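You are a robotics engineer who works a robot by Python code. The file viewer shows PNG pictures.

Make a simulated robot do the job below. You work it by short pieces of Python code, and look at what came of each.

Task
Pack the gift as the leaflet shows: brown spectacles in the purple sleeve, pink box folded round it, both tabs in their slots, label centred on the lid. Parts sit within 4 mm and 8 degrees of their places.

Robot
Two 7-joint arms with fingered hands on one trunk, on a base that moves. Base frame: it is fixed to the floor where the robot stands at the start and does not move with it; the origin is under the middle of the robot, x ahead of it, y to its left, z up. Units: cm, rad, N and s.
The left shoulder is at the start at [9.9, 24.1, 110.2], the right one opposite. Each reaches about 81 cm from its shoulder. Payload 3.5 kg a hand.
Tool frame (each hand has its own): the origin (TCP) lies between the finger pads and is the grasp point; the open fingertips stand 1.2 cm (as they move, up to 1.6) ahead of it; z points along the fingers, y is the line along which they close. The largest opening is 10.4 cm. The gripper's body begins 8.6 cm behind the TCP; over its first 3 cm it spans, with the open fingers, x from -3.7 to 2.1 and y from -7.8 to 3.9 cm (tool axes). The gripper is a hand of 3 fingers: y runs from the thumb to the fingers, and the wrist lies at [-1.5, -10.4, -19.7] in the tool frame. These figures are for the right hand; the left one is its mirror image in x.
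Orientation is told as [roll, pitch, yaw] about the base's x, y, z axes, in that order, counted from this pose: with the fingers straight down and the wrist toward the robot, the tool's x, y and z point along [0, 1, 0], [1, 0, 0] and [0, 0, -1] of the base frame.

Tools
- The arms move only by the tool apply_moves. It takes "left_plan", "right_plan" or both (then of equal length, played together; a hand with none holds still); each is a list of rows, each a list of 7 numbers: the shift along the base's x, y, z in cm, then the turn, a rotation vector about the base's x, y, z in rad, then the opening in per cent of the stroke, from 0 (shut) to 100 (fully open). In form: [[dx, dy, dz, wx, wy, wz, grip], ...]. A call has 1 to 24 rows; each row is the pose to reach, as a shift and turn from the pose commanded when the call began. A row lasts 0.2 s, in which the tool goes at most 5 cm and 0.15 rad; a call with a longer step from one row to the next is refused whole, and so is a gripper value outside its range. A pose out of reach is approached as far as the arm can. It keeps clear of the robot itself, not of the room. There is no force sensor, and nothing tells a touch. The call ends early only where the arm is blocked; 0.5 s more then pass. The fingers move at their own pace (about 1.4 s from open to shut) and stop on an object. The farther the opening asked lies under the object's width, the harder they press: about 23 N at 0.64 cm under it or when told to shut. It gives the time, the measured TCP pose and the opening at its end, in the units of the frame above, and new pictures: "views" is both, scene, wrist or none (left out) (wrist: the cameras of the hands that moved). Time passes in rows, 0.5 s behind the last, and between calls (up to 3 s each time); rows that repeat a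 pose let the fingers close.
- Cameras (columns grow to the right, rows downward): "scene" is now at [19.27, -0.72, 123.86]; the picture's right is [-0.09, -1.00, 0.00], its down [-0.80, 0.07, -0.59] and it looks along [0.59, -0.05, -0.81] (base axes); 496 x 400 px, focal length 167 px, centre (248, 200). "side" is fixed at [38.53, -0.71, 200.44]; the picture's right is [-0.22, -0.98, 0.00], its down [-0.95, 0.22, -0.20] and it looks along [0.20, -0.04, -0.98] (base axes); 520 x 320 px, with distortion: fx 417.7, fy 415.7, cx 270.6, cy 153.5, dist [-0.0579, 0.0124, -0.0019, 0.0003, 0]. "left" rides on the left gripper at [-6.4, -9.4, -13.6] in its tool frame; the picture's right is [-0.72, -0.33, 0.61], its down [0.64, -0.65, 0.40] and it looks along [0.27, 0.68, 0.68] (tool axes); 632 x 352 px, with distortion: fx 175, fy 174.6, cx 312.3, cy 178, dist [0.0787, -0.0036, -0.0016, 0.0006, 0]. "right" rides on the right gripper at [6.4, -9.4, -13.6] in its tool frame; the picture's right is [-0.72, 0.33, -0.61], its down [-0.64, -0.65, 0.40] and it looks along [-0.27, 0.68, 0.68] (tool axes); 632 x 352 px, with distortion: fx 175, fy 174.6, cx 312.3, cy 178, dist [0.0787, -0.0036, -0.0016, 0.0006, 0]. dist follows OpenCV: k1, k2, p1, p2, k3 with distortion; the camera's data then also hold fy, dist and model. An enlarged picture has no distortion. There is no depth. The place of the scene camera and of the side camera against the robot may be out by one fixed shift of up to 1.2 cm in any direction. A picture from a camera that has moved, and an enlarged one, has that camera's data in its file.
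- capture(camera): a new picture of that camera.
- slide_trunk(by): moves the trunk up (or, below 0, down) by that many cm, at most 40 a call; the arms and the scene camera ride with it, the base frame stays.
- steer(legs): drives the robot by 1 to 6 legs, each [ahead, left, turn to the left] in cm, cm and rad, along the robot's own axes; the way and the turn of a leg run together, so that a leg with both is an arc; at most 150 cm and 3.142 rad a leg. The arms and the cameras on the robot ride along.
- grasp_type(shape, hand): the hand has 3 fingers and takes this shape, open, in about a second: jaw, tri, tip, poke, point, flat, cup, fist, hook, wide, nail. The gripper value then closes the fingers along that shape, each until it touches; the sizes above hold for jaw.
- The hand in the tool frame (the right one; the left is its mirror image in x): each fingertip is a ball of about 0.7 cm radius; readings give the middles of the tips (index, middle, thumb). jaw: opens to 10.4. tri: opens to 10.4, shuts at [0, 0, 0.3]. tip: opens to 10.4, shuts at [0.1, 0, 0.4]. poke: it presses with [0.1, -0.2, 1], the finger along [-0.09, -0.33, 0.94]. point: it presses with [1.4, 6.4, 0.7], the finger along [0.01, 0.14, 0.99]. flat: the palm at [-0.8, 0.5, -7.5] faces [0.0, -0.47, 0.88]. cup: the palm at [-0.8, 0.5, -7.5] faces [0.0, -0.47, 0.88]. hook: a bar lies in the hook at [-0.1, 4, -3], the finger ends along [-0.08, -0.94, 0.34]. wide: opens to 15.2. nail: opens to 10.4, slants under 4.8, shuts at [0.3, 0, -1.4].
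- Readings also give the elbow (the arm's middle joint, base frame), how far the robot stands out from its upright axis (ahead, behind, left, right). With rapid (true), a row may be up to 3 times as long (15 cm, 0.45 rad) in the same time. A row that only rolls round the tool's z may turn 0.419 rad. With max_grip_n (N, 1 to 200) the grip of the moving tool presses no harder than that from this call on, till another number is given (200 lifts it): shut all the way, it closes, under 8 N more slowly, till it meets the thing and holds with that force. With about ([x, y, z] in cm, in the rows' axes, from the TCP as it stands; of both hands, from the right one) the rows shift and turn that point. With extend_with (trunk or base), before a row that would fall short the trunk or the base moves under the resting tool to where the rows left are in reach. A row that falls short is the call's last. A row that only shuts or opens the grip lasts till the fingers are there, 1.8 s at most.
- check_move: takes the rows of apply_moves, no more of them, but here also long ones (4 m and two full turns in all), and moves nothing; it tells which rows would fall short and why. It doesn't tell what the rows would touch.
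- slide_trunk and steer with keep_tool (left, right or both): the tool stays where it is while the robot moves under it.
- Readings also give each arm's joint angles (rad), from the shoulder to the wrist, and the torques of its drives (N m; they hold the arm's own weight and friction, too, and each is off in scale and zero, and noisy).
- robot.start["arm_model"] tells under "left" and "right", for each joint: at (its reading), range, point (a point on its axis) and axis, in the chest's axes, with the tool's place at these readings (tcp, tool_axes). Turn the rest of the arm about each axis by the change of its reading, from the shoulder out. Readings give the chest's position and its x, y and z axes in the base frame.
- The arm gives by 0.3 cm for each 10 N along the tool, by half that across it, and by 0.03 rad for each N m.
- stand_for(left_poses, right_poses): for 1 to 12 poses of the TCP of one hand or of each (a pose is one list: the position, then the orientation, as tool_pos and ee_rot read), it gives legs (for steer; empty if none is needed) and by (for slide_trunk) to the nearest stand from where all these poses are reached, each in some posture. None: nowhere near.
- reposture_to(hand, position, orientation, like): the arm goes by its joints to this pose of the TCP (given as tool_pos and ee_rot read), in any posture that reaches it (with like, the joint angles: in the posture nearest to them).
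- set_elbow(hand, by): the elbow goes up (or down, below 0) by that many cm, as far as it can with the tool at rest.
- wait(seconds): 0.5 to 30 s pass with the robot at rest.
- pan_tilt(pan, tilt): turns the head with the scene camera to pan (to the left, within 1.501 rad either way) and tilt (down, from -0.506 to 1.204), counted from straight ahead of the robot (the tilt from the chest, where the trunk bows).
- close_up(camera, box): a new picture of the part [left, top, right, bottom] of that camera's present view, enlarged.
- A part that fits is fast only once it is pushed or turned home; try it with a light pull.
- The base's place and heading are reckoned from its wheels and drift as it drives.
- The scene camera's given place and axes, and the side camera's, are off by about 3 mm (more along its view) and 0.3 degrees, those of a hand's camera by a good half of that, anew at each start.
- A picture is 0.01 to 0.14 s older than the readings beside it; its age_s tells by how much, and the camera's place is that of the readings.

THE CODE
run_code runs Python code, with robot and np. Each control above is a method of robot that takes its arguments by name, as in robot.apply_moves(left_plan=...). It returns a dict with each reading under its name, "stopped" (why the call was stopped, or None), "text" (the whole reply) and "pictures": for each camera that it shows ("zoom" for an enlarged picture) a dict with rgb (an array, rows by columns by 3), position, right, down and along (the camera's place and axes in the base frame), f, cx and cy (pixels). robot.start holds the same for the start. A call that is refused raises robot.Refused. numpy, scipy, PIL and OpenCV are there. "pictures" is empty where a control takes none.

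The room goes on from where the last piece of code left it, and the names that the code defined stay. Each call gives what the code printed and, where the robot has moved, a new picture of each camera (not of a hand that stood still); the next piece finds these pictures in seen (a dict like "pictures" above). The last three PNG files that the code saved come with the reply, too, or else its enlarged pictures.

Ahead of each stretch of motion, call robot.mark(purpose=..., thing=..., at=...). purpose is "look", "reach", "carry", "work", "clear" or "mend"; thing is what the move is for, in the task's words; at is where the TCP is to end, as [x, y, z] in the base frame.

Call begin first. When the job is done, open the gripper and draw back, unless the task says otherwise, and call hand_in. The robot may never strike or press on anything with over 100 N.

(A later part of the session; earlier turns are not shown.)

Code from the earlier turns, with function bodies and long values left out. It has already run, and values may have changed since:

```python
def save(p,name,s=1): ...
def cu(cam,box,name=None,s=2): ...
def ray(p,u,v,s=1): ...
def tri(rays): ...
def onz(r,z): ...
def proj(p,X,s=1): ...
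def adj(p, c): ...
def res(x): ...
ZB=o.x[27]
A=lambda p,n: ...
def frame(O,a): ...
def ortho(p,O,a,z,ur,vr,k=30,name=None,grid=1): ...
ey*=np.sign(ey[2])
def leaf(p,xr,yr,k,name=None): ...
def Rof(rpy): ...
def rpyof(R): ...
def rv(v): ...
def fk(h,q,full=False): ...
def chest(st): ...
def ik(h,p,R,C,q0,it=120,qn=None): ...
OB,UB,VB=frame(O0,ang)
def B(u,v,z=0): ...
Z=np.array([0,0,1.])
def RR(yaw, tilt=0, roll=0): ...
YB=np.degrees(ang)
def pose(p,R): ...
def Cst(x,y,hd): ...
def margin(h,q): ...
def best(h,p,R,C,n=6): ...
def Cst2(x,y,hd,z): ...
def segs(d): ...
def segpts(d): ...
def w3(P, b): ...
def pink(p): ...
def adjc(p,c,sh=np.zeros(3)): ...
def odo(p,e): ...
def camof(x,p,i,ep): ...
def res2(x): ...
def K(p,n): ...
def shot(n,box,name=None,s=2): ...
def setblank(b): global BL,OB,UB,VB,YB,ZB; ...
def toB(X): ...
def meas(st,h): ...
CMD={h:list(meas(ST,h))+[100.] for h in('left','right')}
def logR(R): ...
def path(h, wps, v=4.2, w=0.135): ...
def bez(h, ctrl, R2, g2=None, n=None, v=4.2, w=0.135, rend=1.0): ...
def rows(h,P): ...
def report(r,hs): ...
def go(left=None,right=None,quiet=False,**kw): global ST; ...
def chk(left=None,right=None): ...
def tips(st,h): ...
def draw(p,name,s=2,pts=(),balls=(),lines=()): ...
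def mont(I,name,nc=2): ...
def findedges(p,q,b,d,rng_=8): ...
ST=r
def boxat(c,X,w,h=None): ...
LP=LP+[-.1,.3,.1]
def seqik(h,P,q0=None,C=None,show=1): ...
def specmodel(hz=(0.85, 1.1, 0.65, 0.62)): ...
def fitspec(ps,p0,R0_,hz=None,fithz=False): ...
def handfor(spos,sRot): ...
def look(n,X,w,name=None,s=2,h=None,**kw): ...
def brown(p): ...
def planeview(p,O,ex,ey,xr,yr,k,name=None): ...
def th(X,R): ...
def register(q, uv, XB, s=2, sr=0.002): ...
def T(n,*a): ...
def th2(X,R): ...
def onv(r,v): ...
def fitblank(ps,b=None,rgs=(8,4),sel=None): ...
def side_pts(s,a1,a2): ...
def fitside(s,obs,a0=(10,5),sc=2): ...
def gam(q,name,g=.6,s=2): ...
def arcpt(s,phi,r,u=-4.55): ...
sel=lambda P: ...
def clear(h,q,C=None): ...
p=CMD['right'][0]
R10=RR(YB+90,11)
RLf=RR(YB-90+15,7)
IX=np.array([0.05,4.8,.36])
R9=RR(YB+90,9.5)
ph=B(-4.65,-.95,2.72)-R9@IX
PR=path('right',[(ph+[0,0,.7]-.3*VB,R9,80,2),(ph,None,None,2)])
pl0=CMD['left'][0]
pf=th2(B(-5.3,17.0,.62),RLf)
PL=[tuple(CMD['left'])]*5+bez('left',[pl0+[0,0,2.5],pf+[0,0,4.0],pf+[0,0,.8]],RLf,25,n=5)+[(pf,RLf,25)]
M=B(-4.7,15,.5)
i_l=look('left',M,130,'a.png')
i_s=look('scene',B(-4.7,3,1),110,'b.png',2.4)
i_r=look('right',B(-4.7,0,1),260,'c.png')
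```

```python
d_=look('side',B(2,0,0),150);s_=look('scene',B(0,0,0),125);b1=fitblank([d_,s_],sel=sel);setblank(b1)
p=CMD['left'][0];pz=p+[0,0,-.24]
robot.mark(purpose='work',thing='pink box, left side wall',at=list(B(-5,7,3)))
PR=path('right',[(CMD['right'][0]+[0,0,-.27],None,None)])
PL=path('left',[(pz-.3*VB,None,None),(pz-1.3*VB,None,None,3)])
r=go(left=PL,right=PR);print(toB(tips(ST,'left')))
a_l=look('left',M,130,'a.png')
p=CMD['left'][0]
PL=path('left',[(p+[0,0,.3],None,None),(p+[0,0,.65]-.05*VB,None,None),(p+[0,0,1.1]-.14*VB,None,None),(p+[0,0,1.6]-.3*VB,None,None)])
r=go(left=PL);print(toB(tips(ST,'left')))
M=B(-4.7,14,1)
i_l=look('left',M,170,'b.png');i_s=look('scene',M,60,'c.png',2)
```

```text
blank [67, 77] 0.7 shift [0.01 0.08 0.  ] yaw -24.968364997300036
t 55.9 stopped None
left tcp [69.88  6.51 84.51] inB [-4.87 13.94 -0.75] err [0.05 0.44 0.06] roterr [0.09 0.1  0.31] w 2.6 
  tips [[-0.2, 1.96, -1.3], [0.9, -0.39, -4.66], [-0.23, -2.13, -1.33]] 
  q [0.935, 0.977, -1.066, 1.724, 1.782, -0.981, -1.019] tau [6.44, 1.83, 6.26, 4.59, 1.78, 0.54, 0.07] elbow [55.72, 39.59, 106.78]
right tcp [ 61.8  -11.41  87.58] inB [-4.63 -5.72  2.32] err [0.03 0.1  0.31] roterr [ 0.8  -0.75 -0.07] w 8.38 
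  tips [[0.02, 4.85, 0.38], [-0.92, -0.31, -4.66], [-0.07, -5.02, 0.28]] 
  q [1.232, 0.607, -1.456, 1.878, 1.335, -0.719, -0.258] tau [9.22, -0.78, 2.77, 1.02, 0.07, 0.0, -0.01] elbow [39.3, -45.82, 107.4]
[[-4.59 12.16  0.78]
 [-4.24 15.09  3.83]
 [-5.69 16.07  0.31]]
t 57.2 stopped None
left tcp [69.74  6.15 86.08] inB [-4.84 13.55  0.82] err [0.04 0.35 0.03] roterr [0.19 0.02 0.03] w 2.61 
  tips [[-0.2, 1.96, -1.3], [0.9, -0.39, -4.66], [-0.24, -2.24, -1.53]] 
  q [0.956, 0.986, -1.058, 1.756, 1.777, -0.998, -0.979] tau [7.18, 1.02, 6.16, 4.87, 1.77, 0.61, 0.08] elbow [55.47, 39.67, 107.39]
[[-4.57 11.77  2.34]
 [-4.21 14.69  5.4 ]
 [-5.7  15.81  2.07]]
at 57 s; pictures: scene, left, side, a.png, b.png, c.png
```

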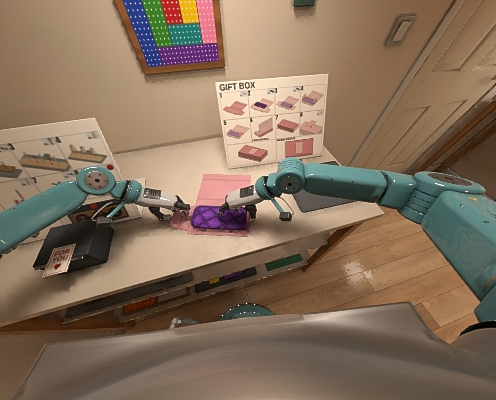

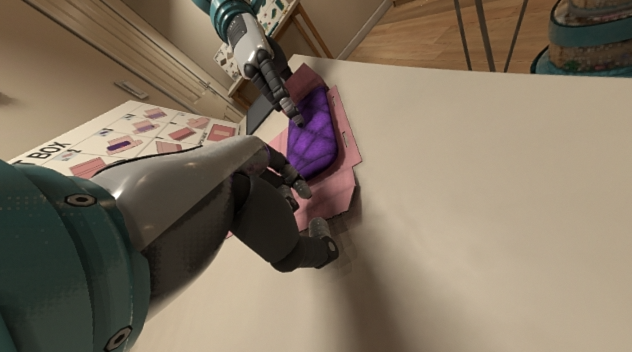

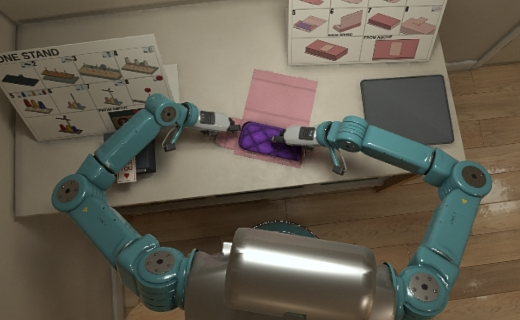

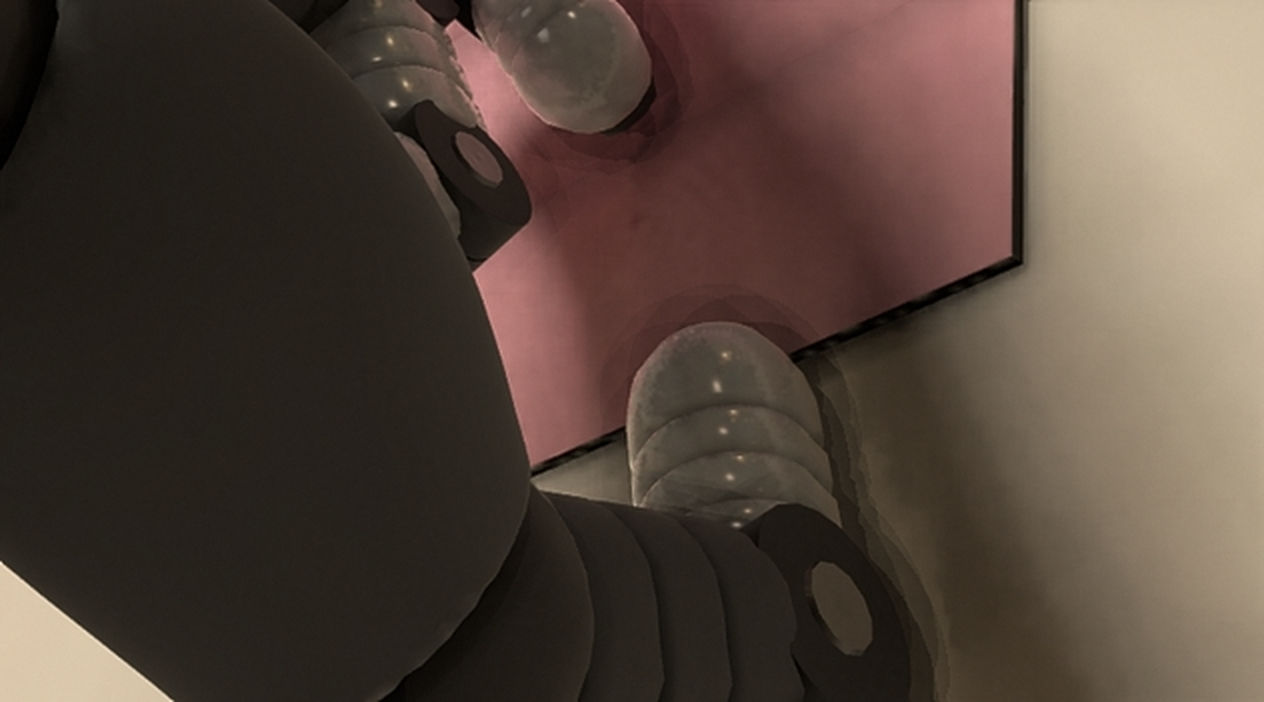

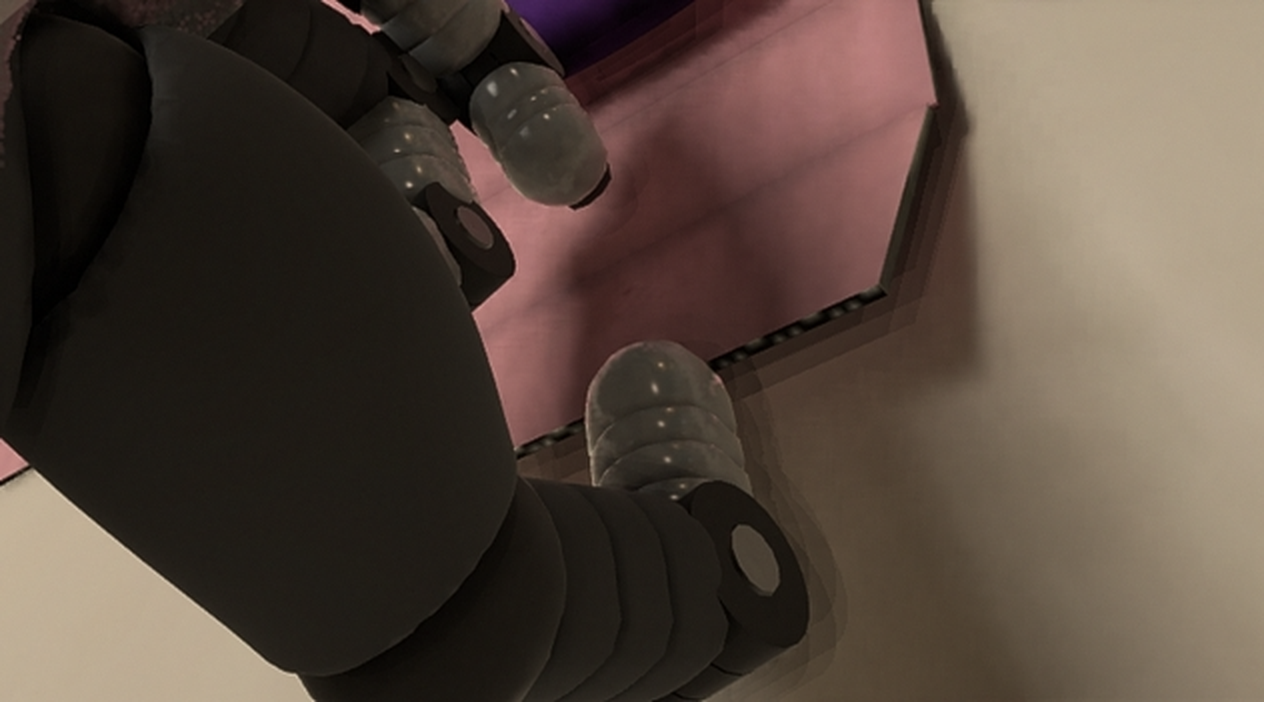

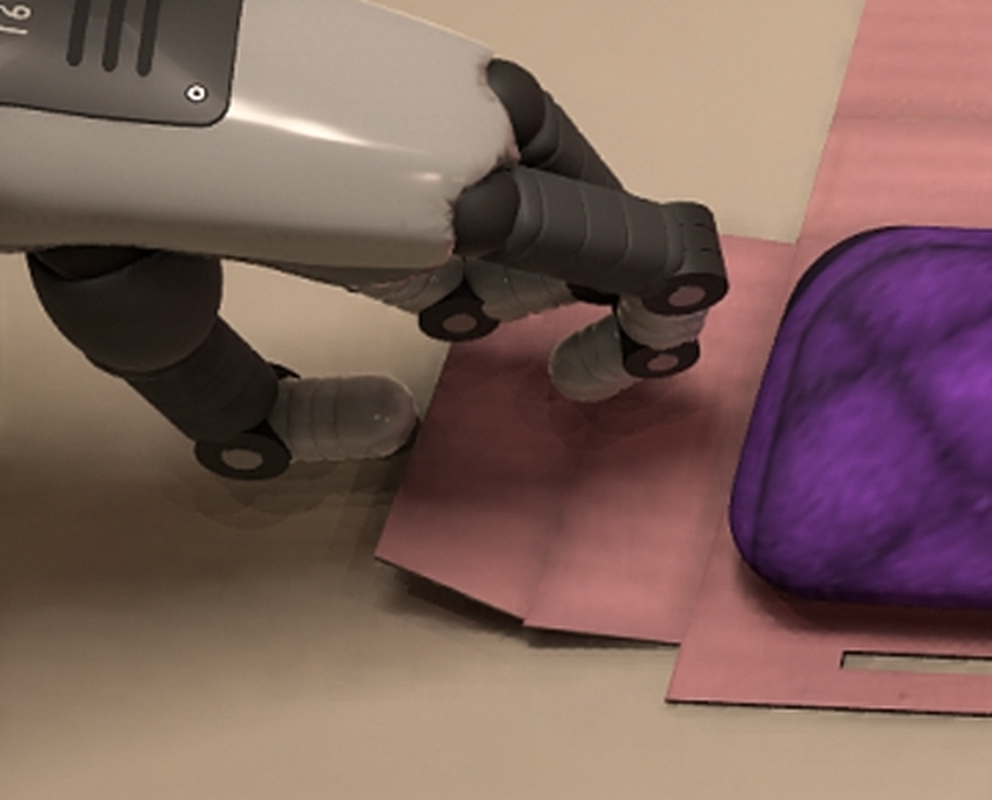

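```python
x=fitside(1,[(i_l,{'en':(880,285),'wn':(933,101)}),(i_s,{'en':(375,555),'wn':(523,624),'bn':(666,700),'hn':(681,642)})])
e=np.array(side_pts(1,*x[:2])['en']);phi0=np.degrees(np.arctan2(e[2],e[1]-9.62));print(phi0)
pc,Rc,g=CMD['left'];UL=-5.5
NCL=Rc.T@(arcpt(1,phi0,5.93,UL)+x[3]*VB*0-pc);print(NCL)
PL=[]
for dphi,rad,tl in [(5,5.91,7),(11,5.87,8),(17,5.83,8),(24,5.78,9)]:
    R=RR(YB-75,tl);PL.append((arcpt(1,phi0+dphi,rad,UL)-R@NCL,R,25))
r=go(left=PL);print(toB(tips(ST,'left')))
M=B(-4.7,13,2)
i_l=look('left',M,190,'b.png');i_s=look('scene',M,60,'c.png',2)
```

```text
angles [10.1  11.01] shift [-0.03 -0.34] cost 1.3 edge [-8.53 15.3   1.59]
15.668735431352754
[-0.2  -2.13 -0.99]
t 58.6 stopped None
left tcp [69.09  4.67 88.25] inB [-4.81 11.94  2.99] err [-0.08  0.03  0.04] roterr [ 0.06 -0.01 -0.13] w 2.44 
  tips [[-0.2, 1.96, -1.3], [0.9, -0.39, -4.66], [-0.19, -1.8, -1.51]] 
  q [0.972, 0.988, -1.037, 1.805, 1.792, -1.0, -0.932] tau [7.48, 4.06, 7.63, 1.82, 0.83, 0.21, -0.19] elbow [55.64, 39.6, 107.7]
[[-4.56 10.21  4.58]
 [-4.22 13.24  7.53]
 [-5.51 13.83  4.2 ]]
at 59 s; pictures: scene, left, side, b.png, c.png
```

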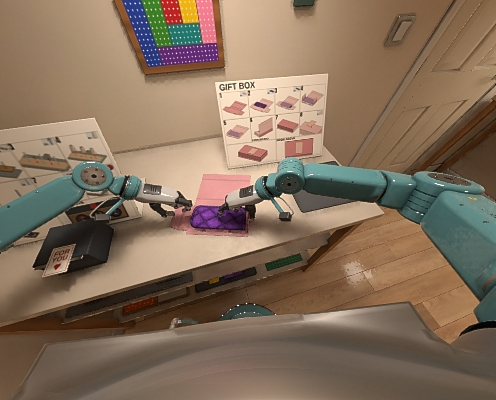

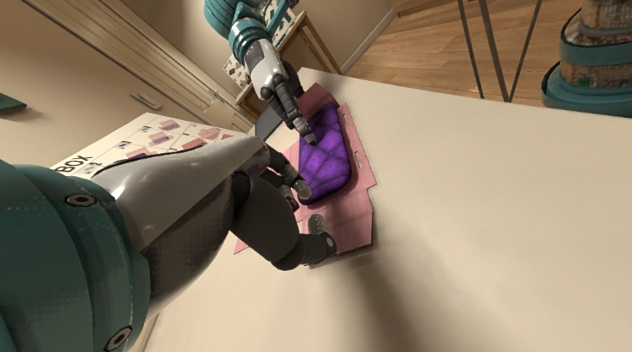

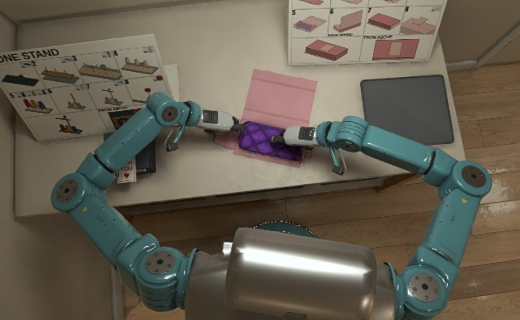

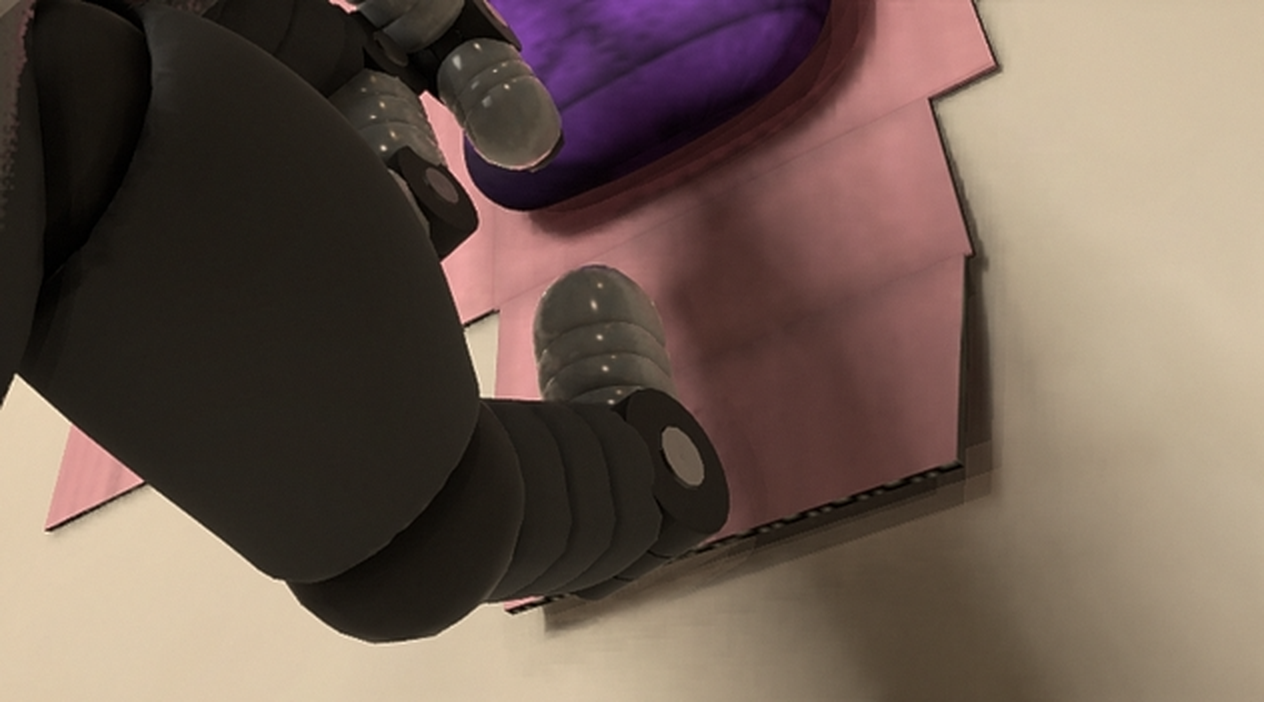

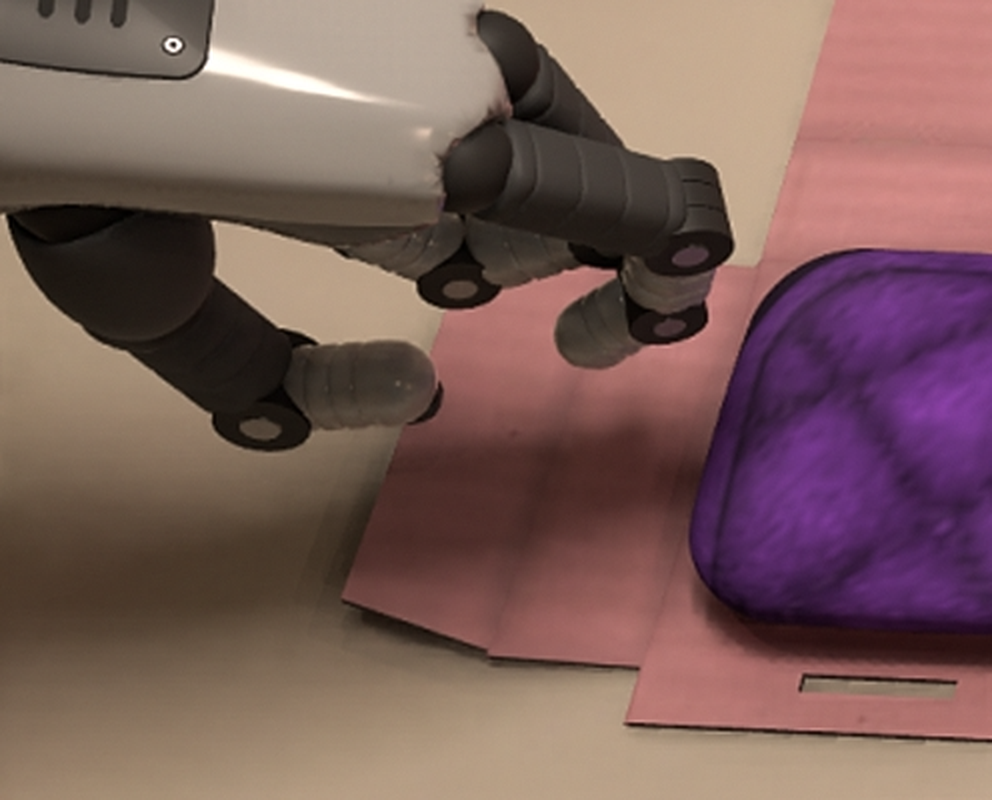

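```python
d_=look('side',B(2,0,0),150);s_=look('scene',B(0,0,0),125);sel=lambda P:(abs(P[:,1])<12);b1=fitblank([d_,s_],sel=sel);setblank(b1)
x=fitside(1,[(i_l,{'en':(957,460),'wn':(968,253),'bn':(995,65),'hn':(931,98),'ef':(504,606)}),(i_s,{'en':(342,597),'wn':(487,654),'bn':(626,721),'hn':(640,665)})])
mont([ortho(q,OB,BL[2],z,(-12,4),(-17,17),26) for q,z in((d_,ZB),(s_,ZB),(d_,ZB+1.15),(s_,ZB+1.15))],'b.png')
```

```text
blank [63, 72] 0.7 shift [ 0.01 -0.15  0.  ] yaw -24.886256892798226
angles [4.29 7.54] shift [-0.01  0.03] cost 4.8 edge [-8.53 15.48  0.83]
at 59 s; pictures: b.png
```

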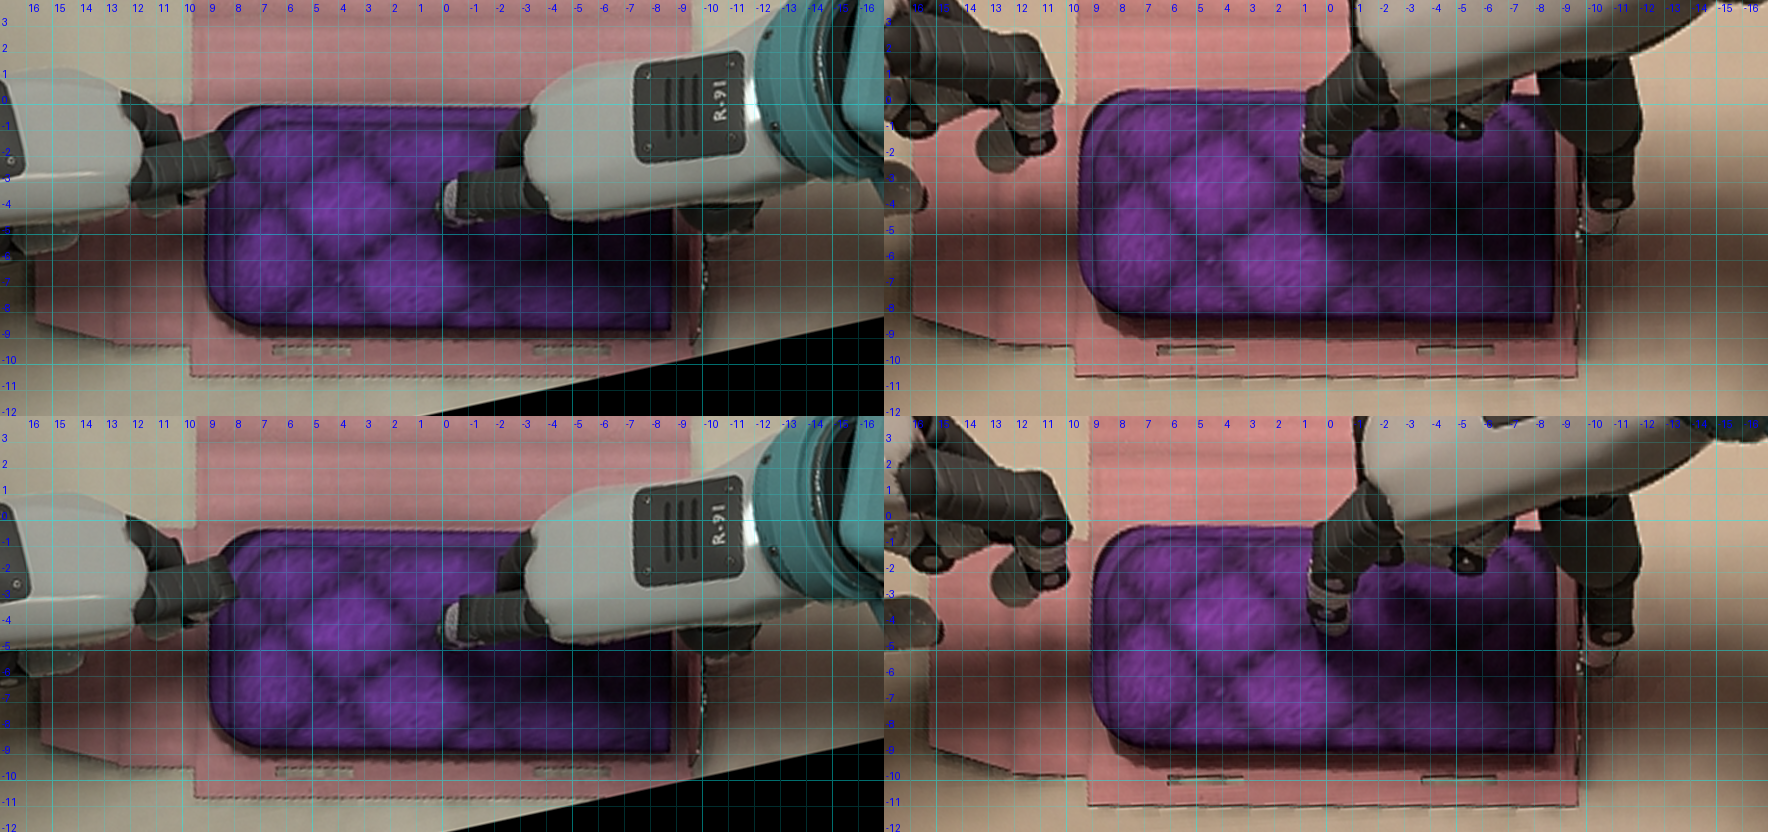

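```python
R8=RR(YB-75,8);UL=-5.3;p0=th2(B(UL,16.12,.52),R8);NCL=R8.T@(B(UL,15.48,.74)-p0);BCL=NCL+R8.T@(.75*VB+.0*Z)
PA=bez('left',[p0+1.5*VB+[0,0,2.6],p0+1.5*VB,p0+.6*VB],R8,25,n=4)+[(p0+.1*VB,R8,25),(p0-.2*VB,R8,25)]
PB_=[(arcpt(1,phi,rad,UL)-RR(YB-75,tl)@NCL,RR(YB-75,tl),25) for phi,rad,tl in [(12,5.69,8),(18,5.65,8),(25,5.6,9),(33,5.55,10)]]
PC=[(arcpt(1,phi,rad,UL)-RR(YB-75,tl)@NCL,RR(YB-75,tl),25) for phi,rad,tl in [(41,5.5,11),(49,5.45,12),(56,5.38,13)]]
PC+=[(arcpt(1,phi,rad,UL)-RR(YB-75,tl)@BCL,RR(YB-75,tl),25) for phi,rad,tl in [(56,5.45,14),(62,5.0,15),(69,4.5,16),(77,4.1,17),(85,3.9,18),(93,3.85,18)]]
chk(left=PA+PB_+PC)
robot.mark(purpose='mend',thing='pink box, left side flap',at=list(p0))
r=go(left=PA,quiet=True)
robot.mark(purpose='work',thing='pink box, left side wall',at=list(PC[-1][0]))
r=go(left=PB_);print(toB(tips(ST,'left')))
M=B(-4.7,13,2)
i_l=look('left',M,190,'b.png');i_s=look('scene',M,60,'c.png',2)
```

```text
19 rows; every row is in reach
left fingertips at the last pose, as now bent (base frame): [[66.5, -1.4, 90.0], [68.1, 1.7, 92.4], [67.1, 2.2, 89.0]]
t 61.7 stopped None
left tcp [69.39  5.45 87.07] inB [-4.85 12.92  1.81] err [-0.05  0.22  0.2 ] roterr [-0.14  0.02 -0.21] w 2.59 
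  tips [[-0.2, 1.96, -1.3], [0.9, -0.39, -4.66], [-0.18, -2.09, -1.43]] 
  q [0.946, 0.997, -1.044, 1.763, 1.836, -0.974, -1.016] tau [6.79, 2.07, 7.01, 3.29, 1.33, 0.4, -0.06] elbow [55.44, 39.98, 107.4]
[[-4.61 11.23  3.44]
 [-4.29 14.32  6.33]
 [-5.62 15.11  2.85]]
at 62 s; pictures: scene, left, side, b.png, c.png
```

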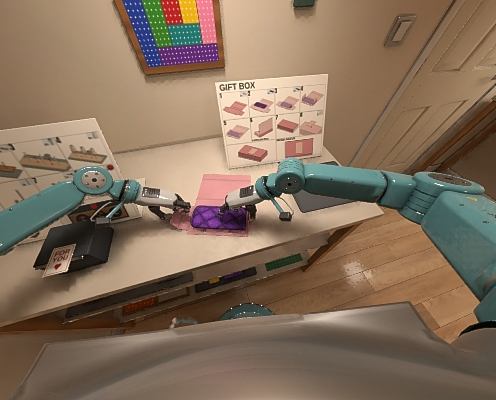

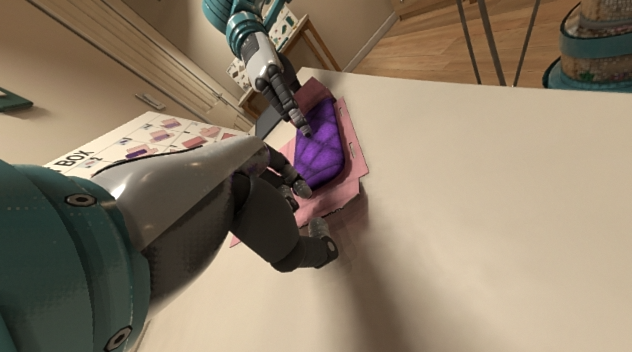

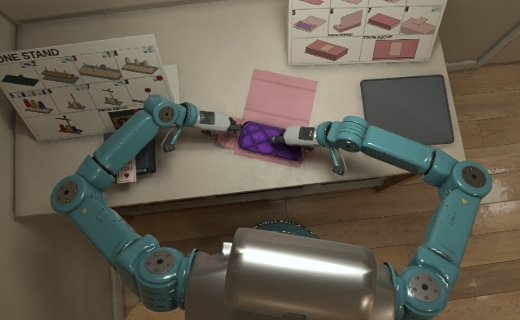

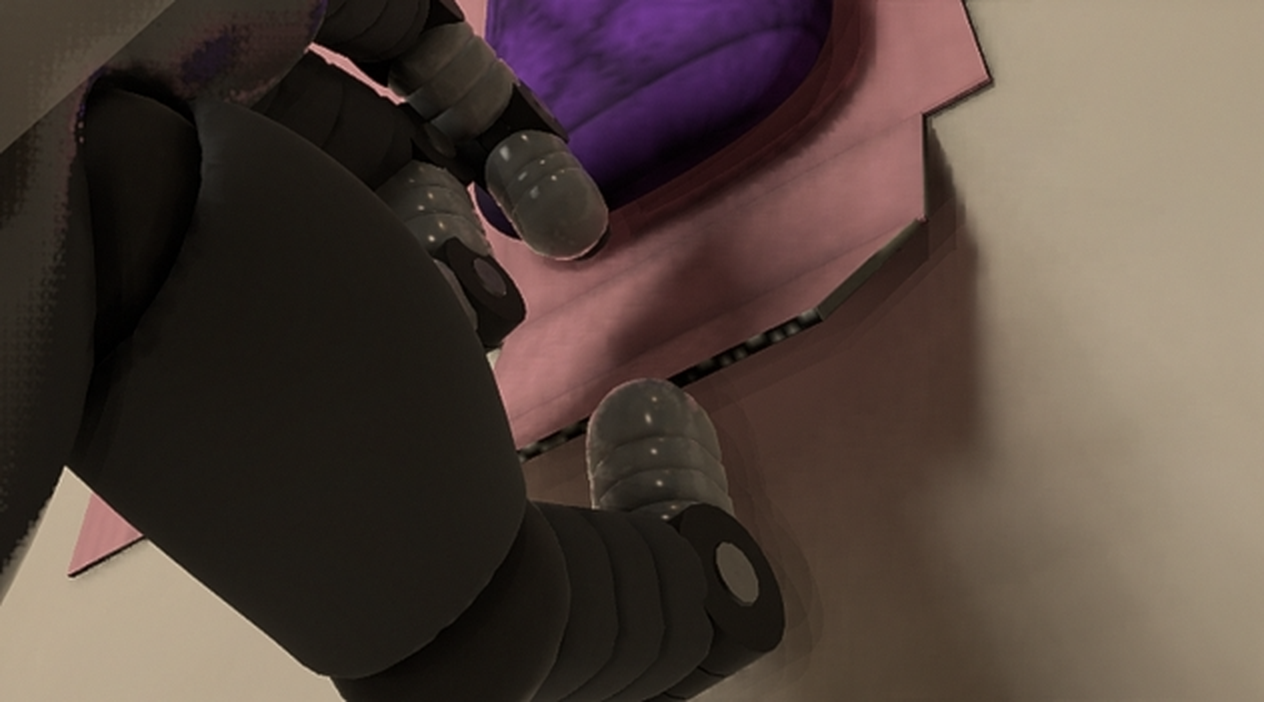

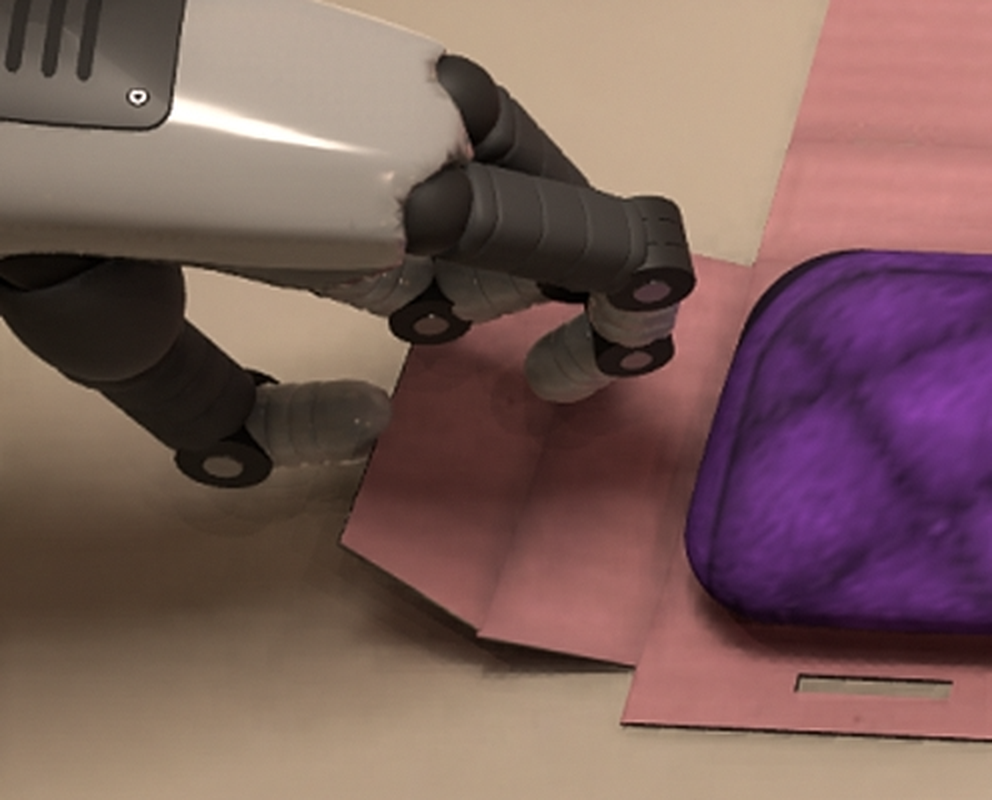

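```python
x=fitside(1,[(i_l,{'en':(815,310),'wn':(922,216),'bn':(988,78),'hn':(923,115)}),(i_s,{'en':(341,541),'wn':(477,633),'bn':(621,721),'hn':(635,665)})],a0=(20,20))
r=go(left=PC);print(toB(tips(ST,'left')))
M=B(-4.7,9.6,3)
i_l=look('left',M,210,'a.png');i_s=look('scene',B(-4.7,0,2),100,'b.png',2.4);i_r=look('right',M,130,'c.png')
```

```text
angles [21.6  21.32] shift [ 0.08 -0.  ] cost 1.9 edge [-8.53 14.54  3.12]
t 64.0 stopped None
left tcp [66.89  0.22 88.48] inB [-4.92  7.13  3.22] err [-0.16  0.23  0.42] roterr [-0.07 -0.1  -0.12] w 2.52 
  tips [[-0.2, 1.96, -1.3], [0.86, -0.34, -4.7], [-0.21, -2.19, -1.51]] 
  q [0.895, 0.932, -1.018, 1.829, 1.847, -0.866, -0.979] tau [4.84, 3.84, 4.84, 2.15, 0.28, 0.36, -0.09] elbow [55.46, 38.52, 105.59]
[[-4.74  5.66  5.06]
 [-4.55  9.07  7.59]
 [-5.78  9.54  3.98]]
at 64 s; pictures: scene, left, side, a.png, b.png, c.png
```

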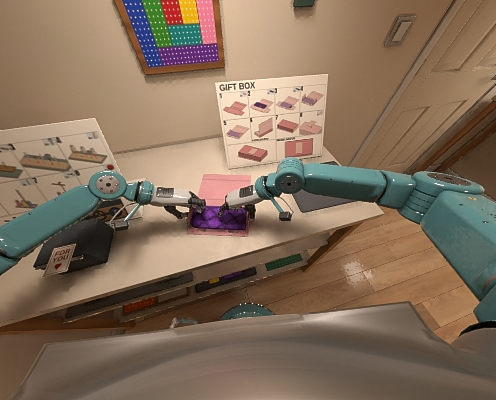

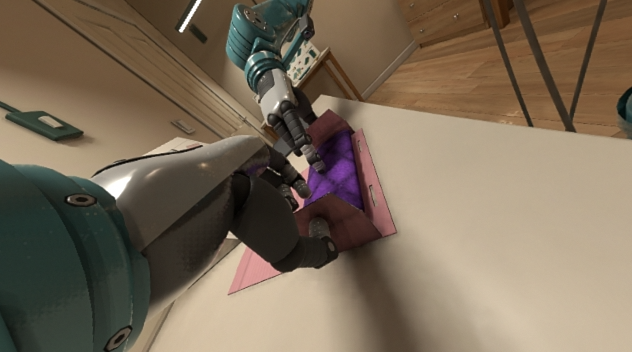

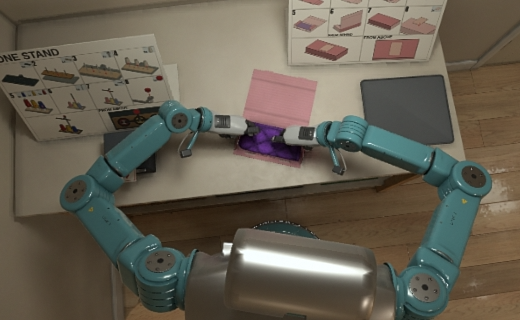

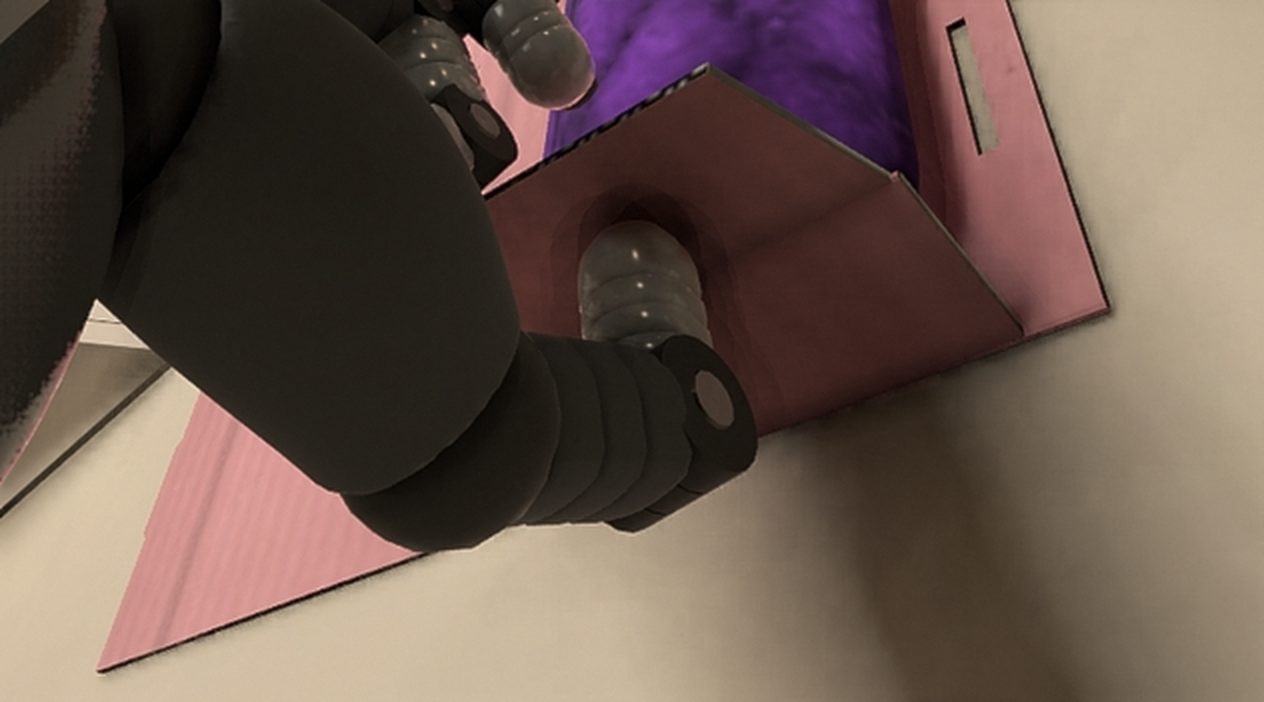

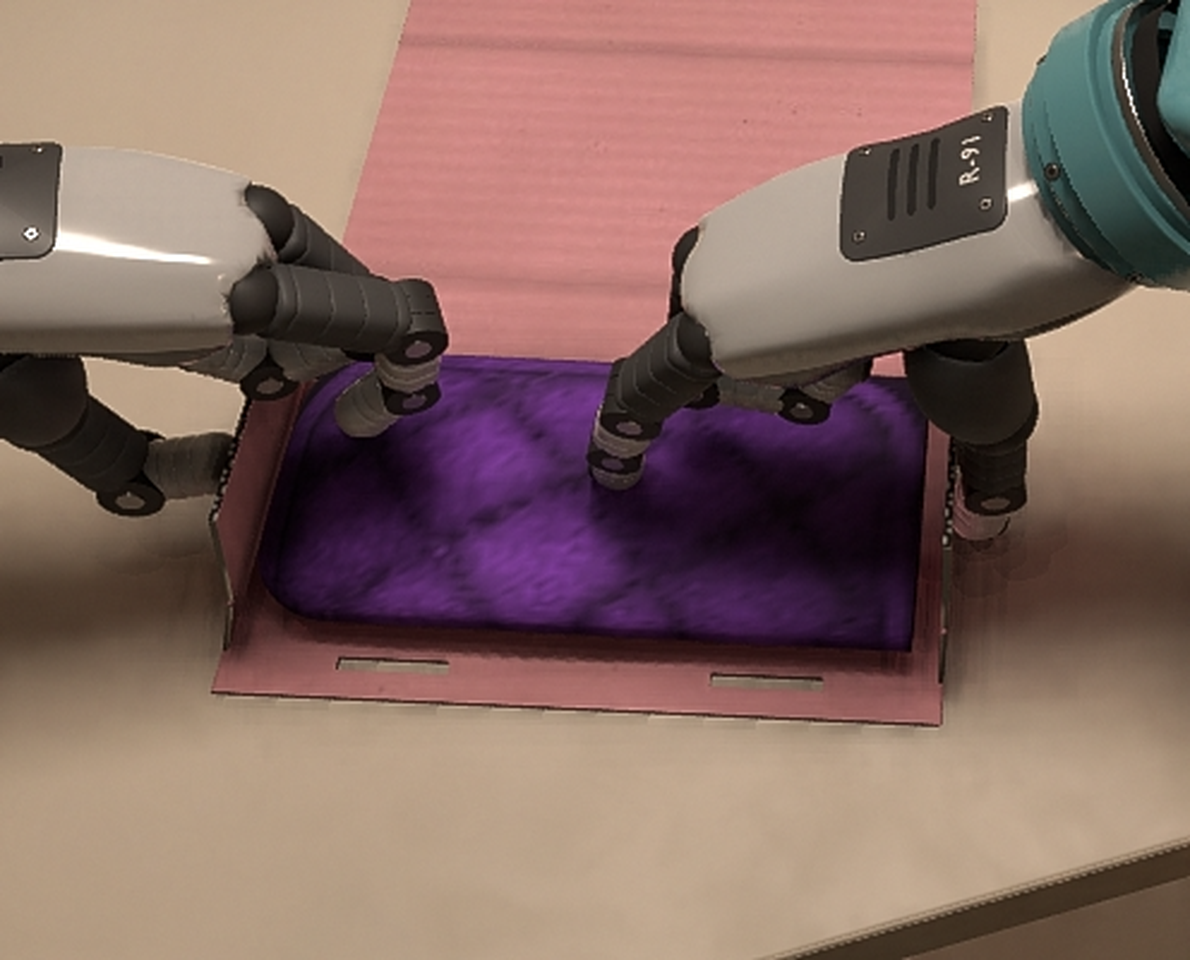

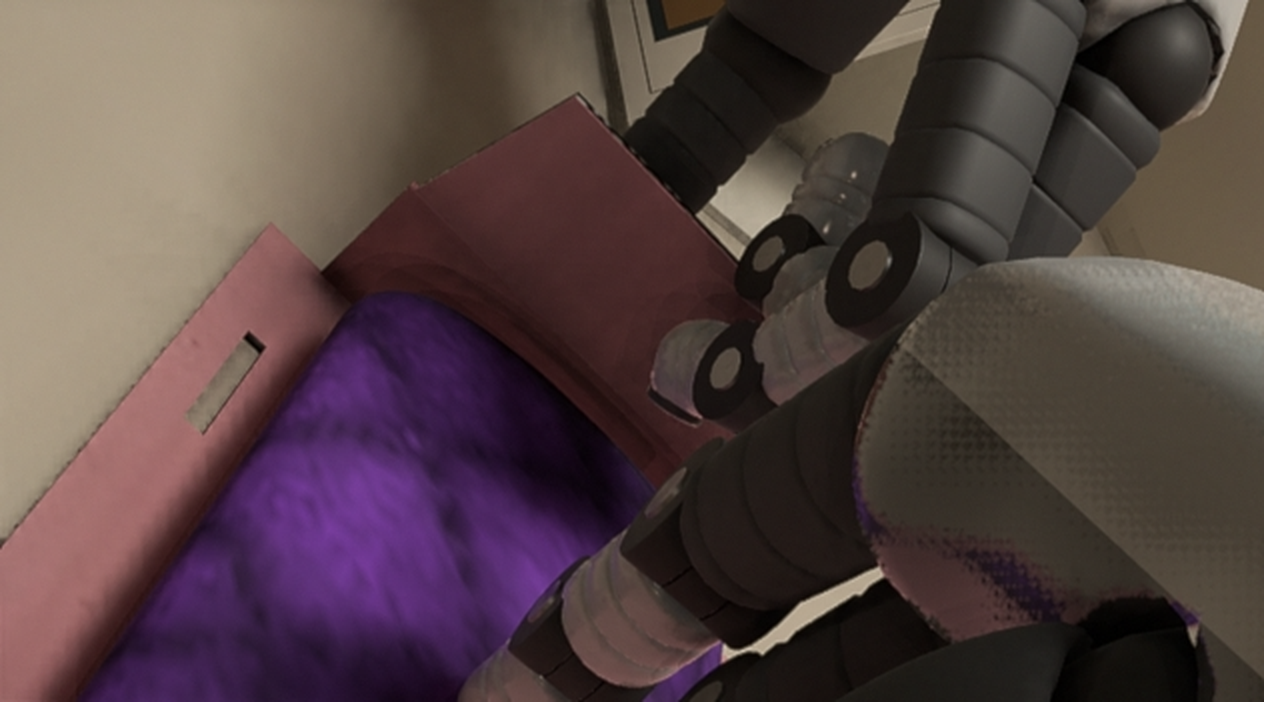

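```python
d_=look('side',B(2,0,0),150);s_=look('scene',B(0,0,0),125);b1=fitblank([d_,s_],sel=sel);setblank(b1)
i_s2=dict(i_s)
x=fitside(1,[(i_l,{'en':(706,64),'wn':(897,173),'bn':(1106,305)}),(i_s,{'en':(217/1.2,521/1.2),'wn':(232/1.2,603/1.2),'bn':(212/1.2,690/1.2)}),(i_r,{'en':(576,97),'wn':(413,186),'bn':(272,224)})],a0=(100,5))
mont([ortho(q,OB,BL[2],z,(-12,4),(-17,17),26) for q,z in((d_,ZB),(s_,ZB),(d_,ZB+1.15),(s_,ZB+1.15))],'b.png')
for n,a,b in [('en',(706,64),(576,97)),('wn',(897,173),(413,186)),('bn',(1106,305),(272,224))]: T(n,(i_l,*a),(i_r,*b))
```

```text
blank [62, 67] 1.2 shift [ 0.   -0.05  0.  ] yaw -24.879311163604964
angles [110.8  -15.76] shift [ 0.03 -0.04] cost 2.5 edge [-8.53  8.32  5.73]
en [-8.47  8.19  5.75] [0.09 0.09]
wn [-9.26  8.44  2.79] [0.07 0.07]
bn [-10.44   9.48   0.02] [0.05 0.05]
at 64 s; pictures: b.png
```

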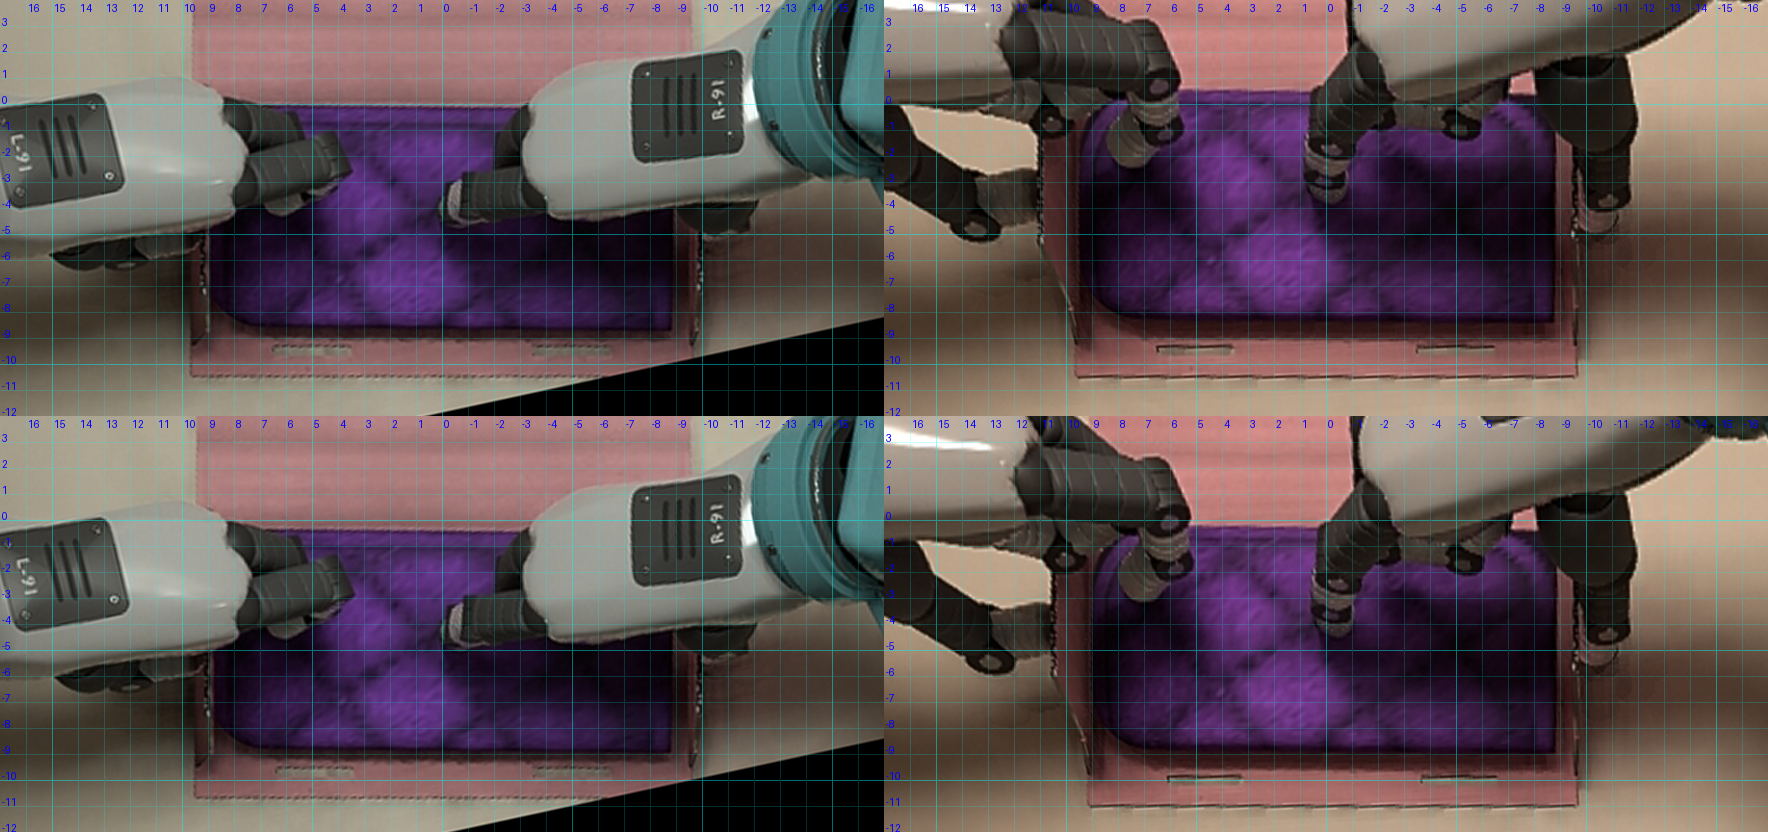

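```python
def ballL(v,z,tl,u=-5.2,yaw=-75):
    R=RR(YB+yaw,tl);return (B(u,v,z)-R@BCL,R,25)
robot.mark(purpose='reach',thing='pink box, left dust flap',at=list(ballL(12.8,4.8,14)[0]))
r=go(left=[ballL(10.0,4.25,18),ballL(11.2,4.2,17),ballL(12.3,4.2,16),ballL(13.0,4.8,14)]);print(toB(tips(ST,'left')))
M=B(-4.7,10.6,3)
i_l=look('left',M,210,'a.png');i_s=look('scene',M,60,'b.png',2);i_r=look('right',M,130,'c.png')
```

```text
t 65.3 stopped None
left tcp [68.44  3.33 89.08] inB [-4.82 10.65  3.82] err [-0.2   0.11  0.15] roterr [-0.17 -0.08  0.38] w 2.58 
  tips [[-0.2, 1.96, -1.3], [0.93, -0.38, -4.68], [-0.19, -2.13, -1.5]] 
  q [0.925, 0.986, -1.0, 1.815, 1.855, -0.944, -0.977] tau [7.94, 4.89, 7.0, 2.48, 0.72, 0.35, -0.09] elbow [55.45, 40.02, 107.43]
[[-4.6   9.07  5.56]
 [-4.34 12.35  8.27]
 [-5.65 12.95  4.75]]
at 65 s; pictures: scene, left, side, a.png, b.png, c.png
```

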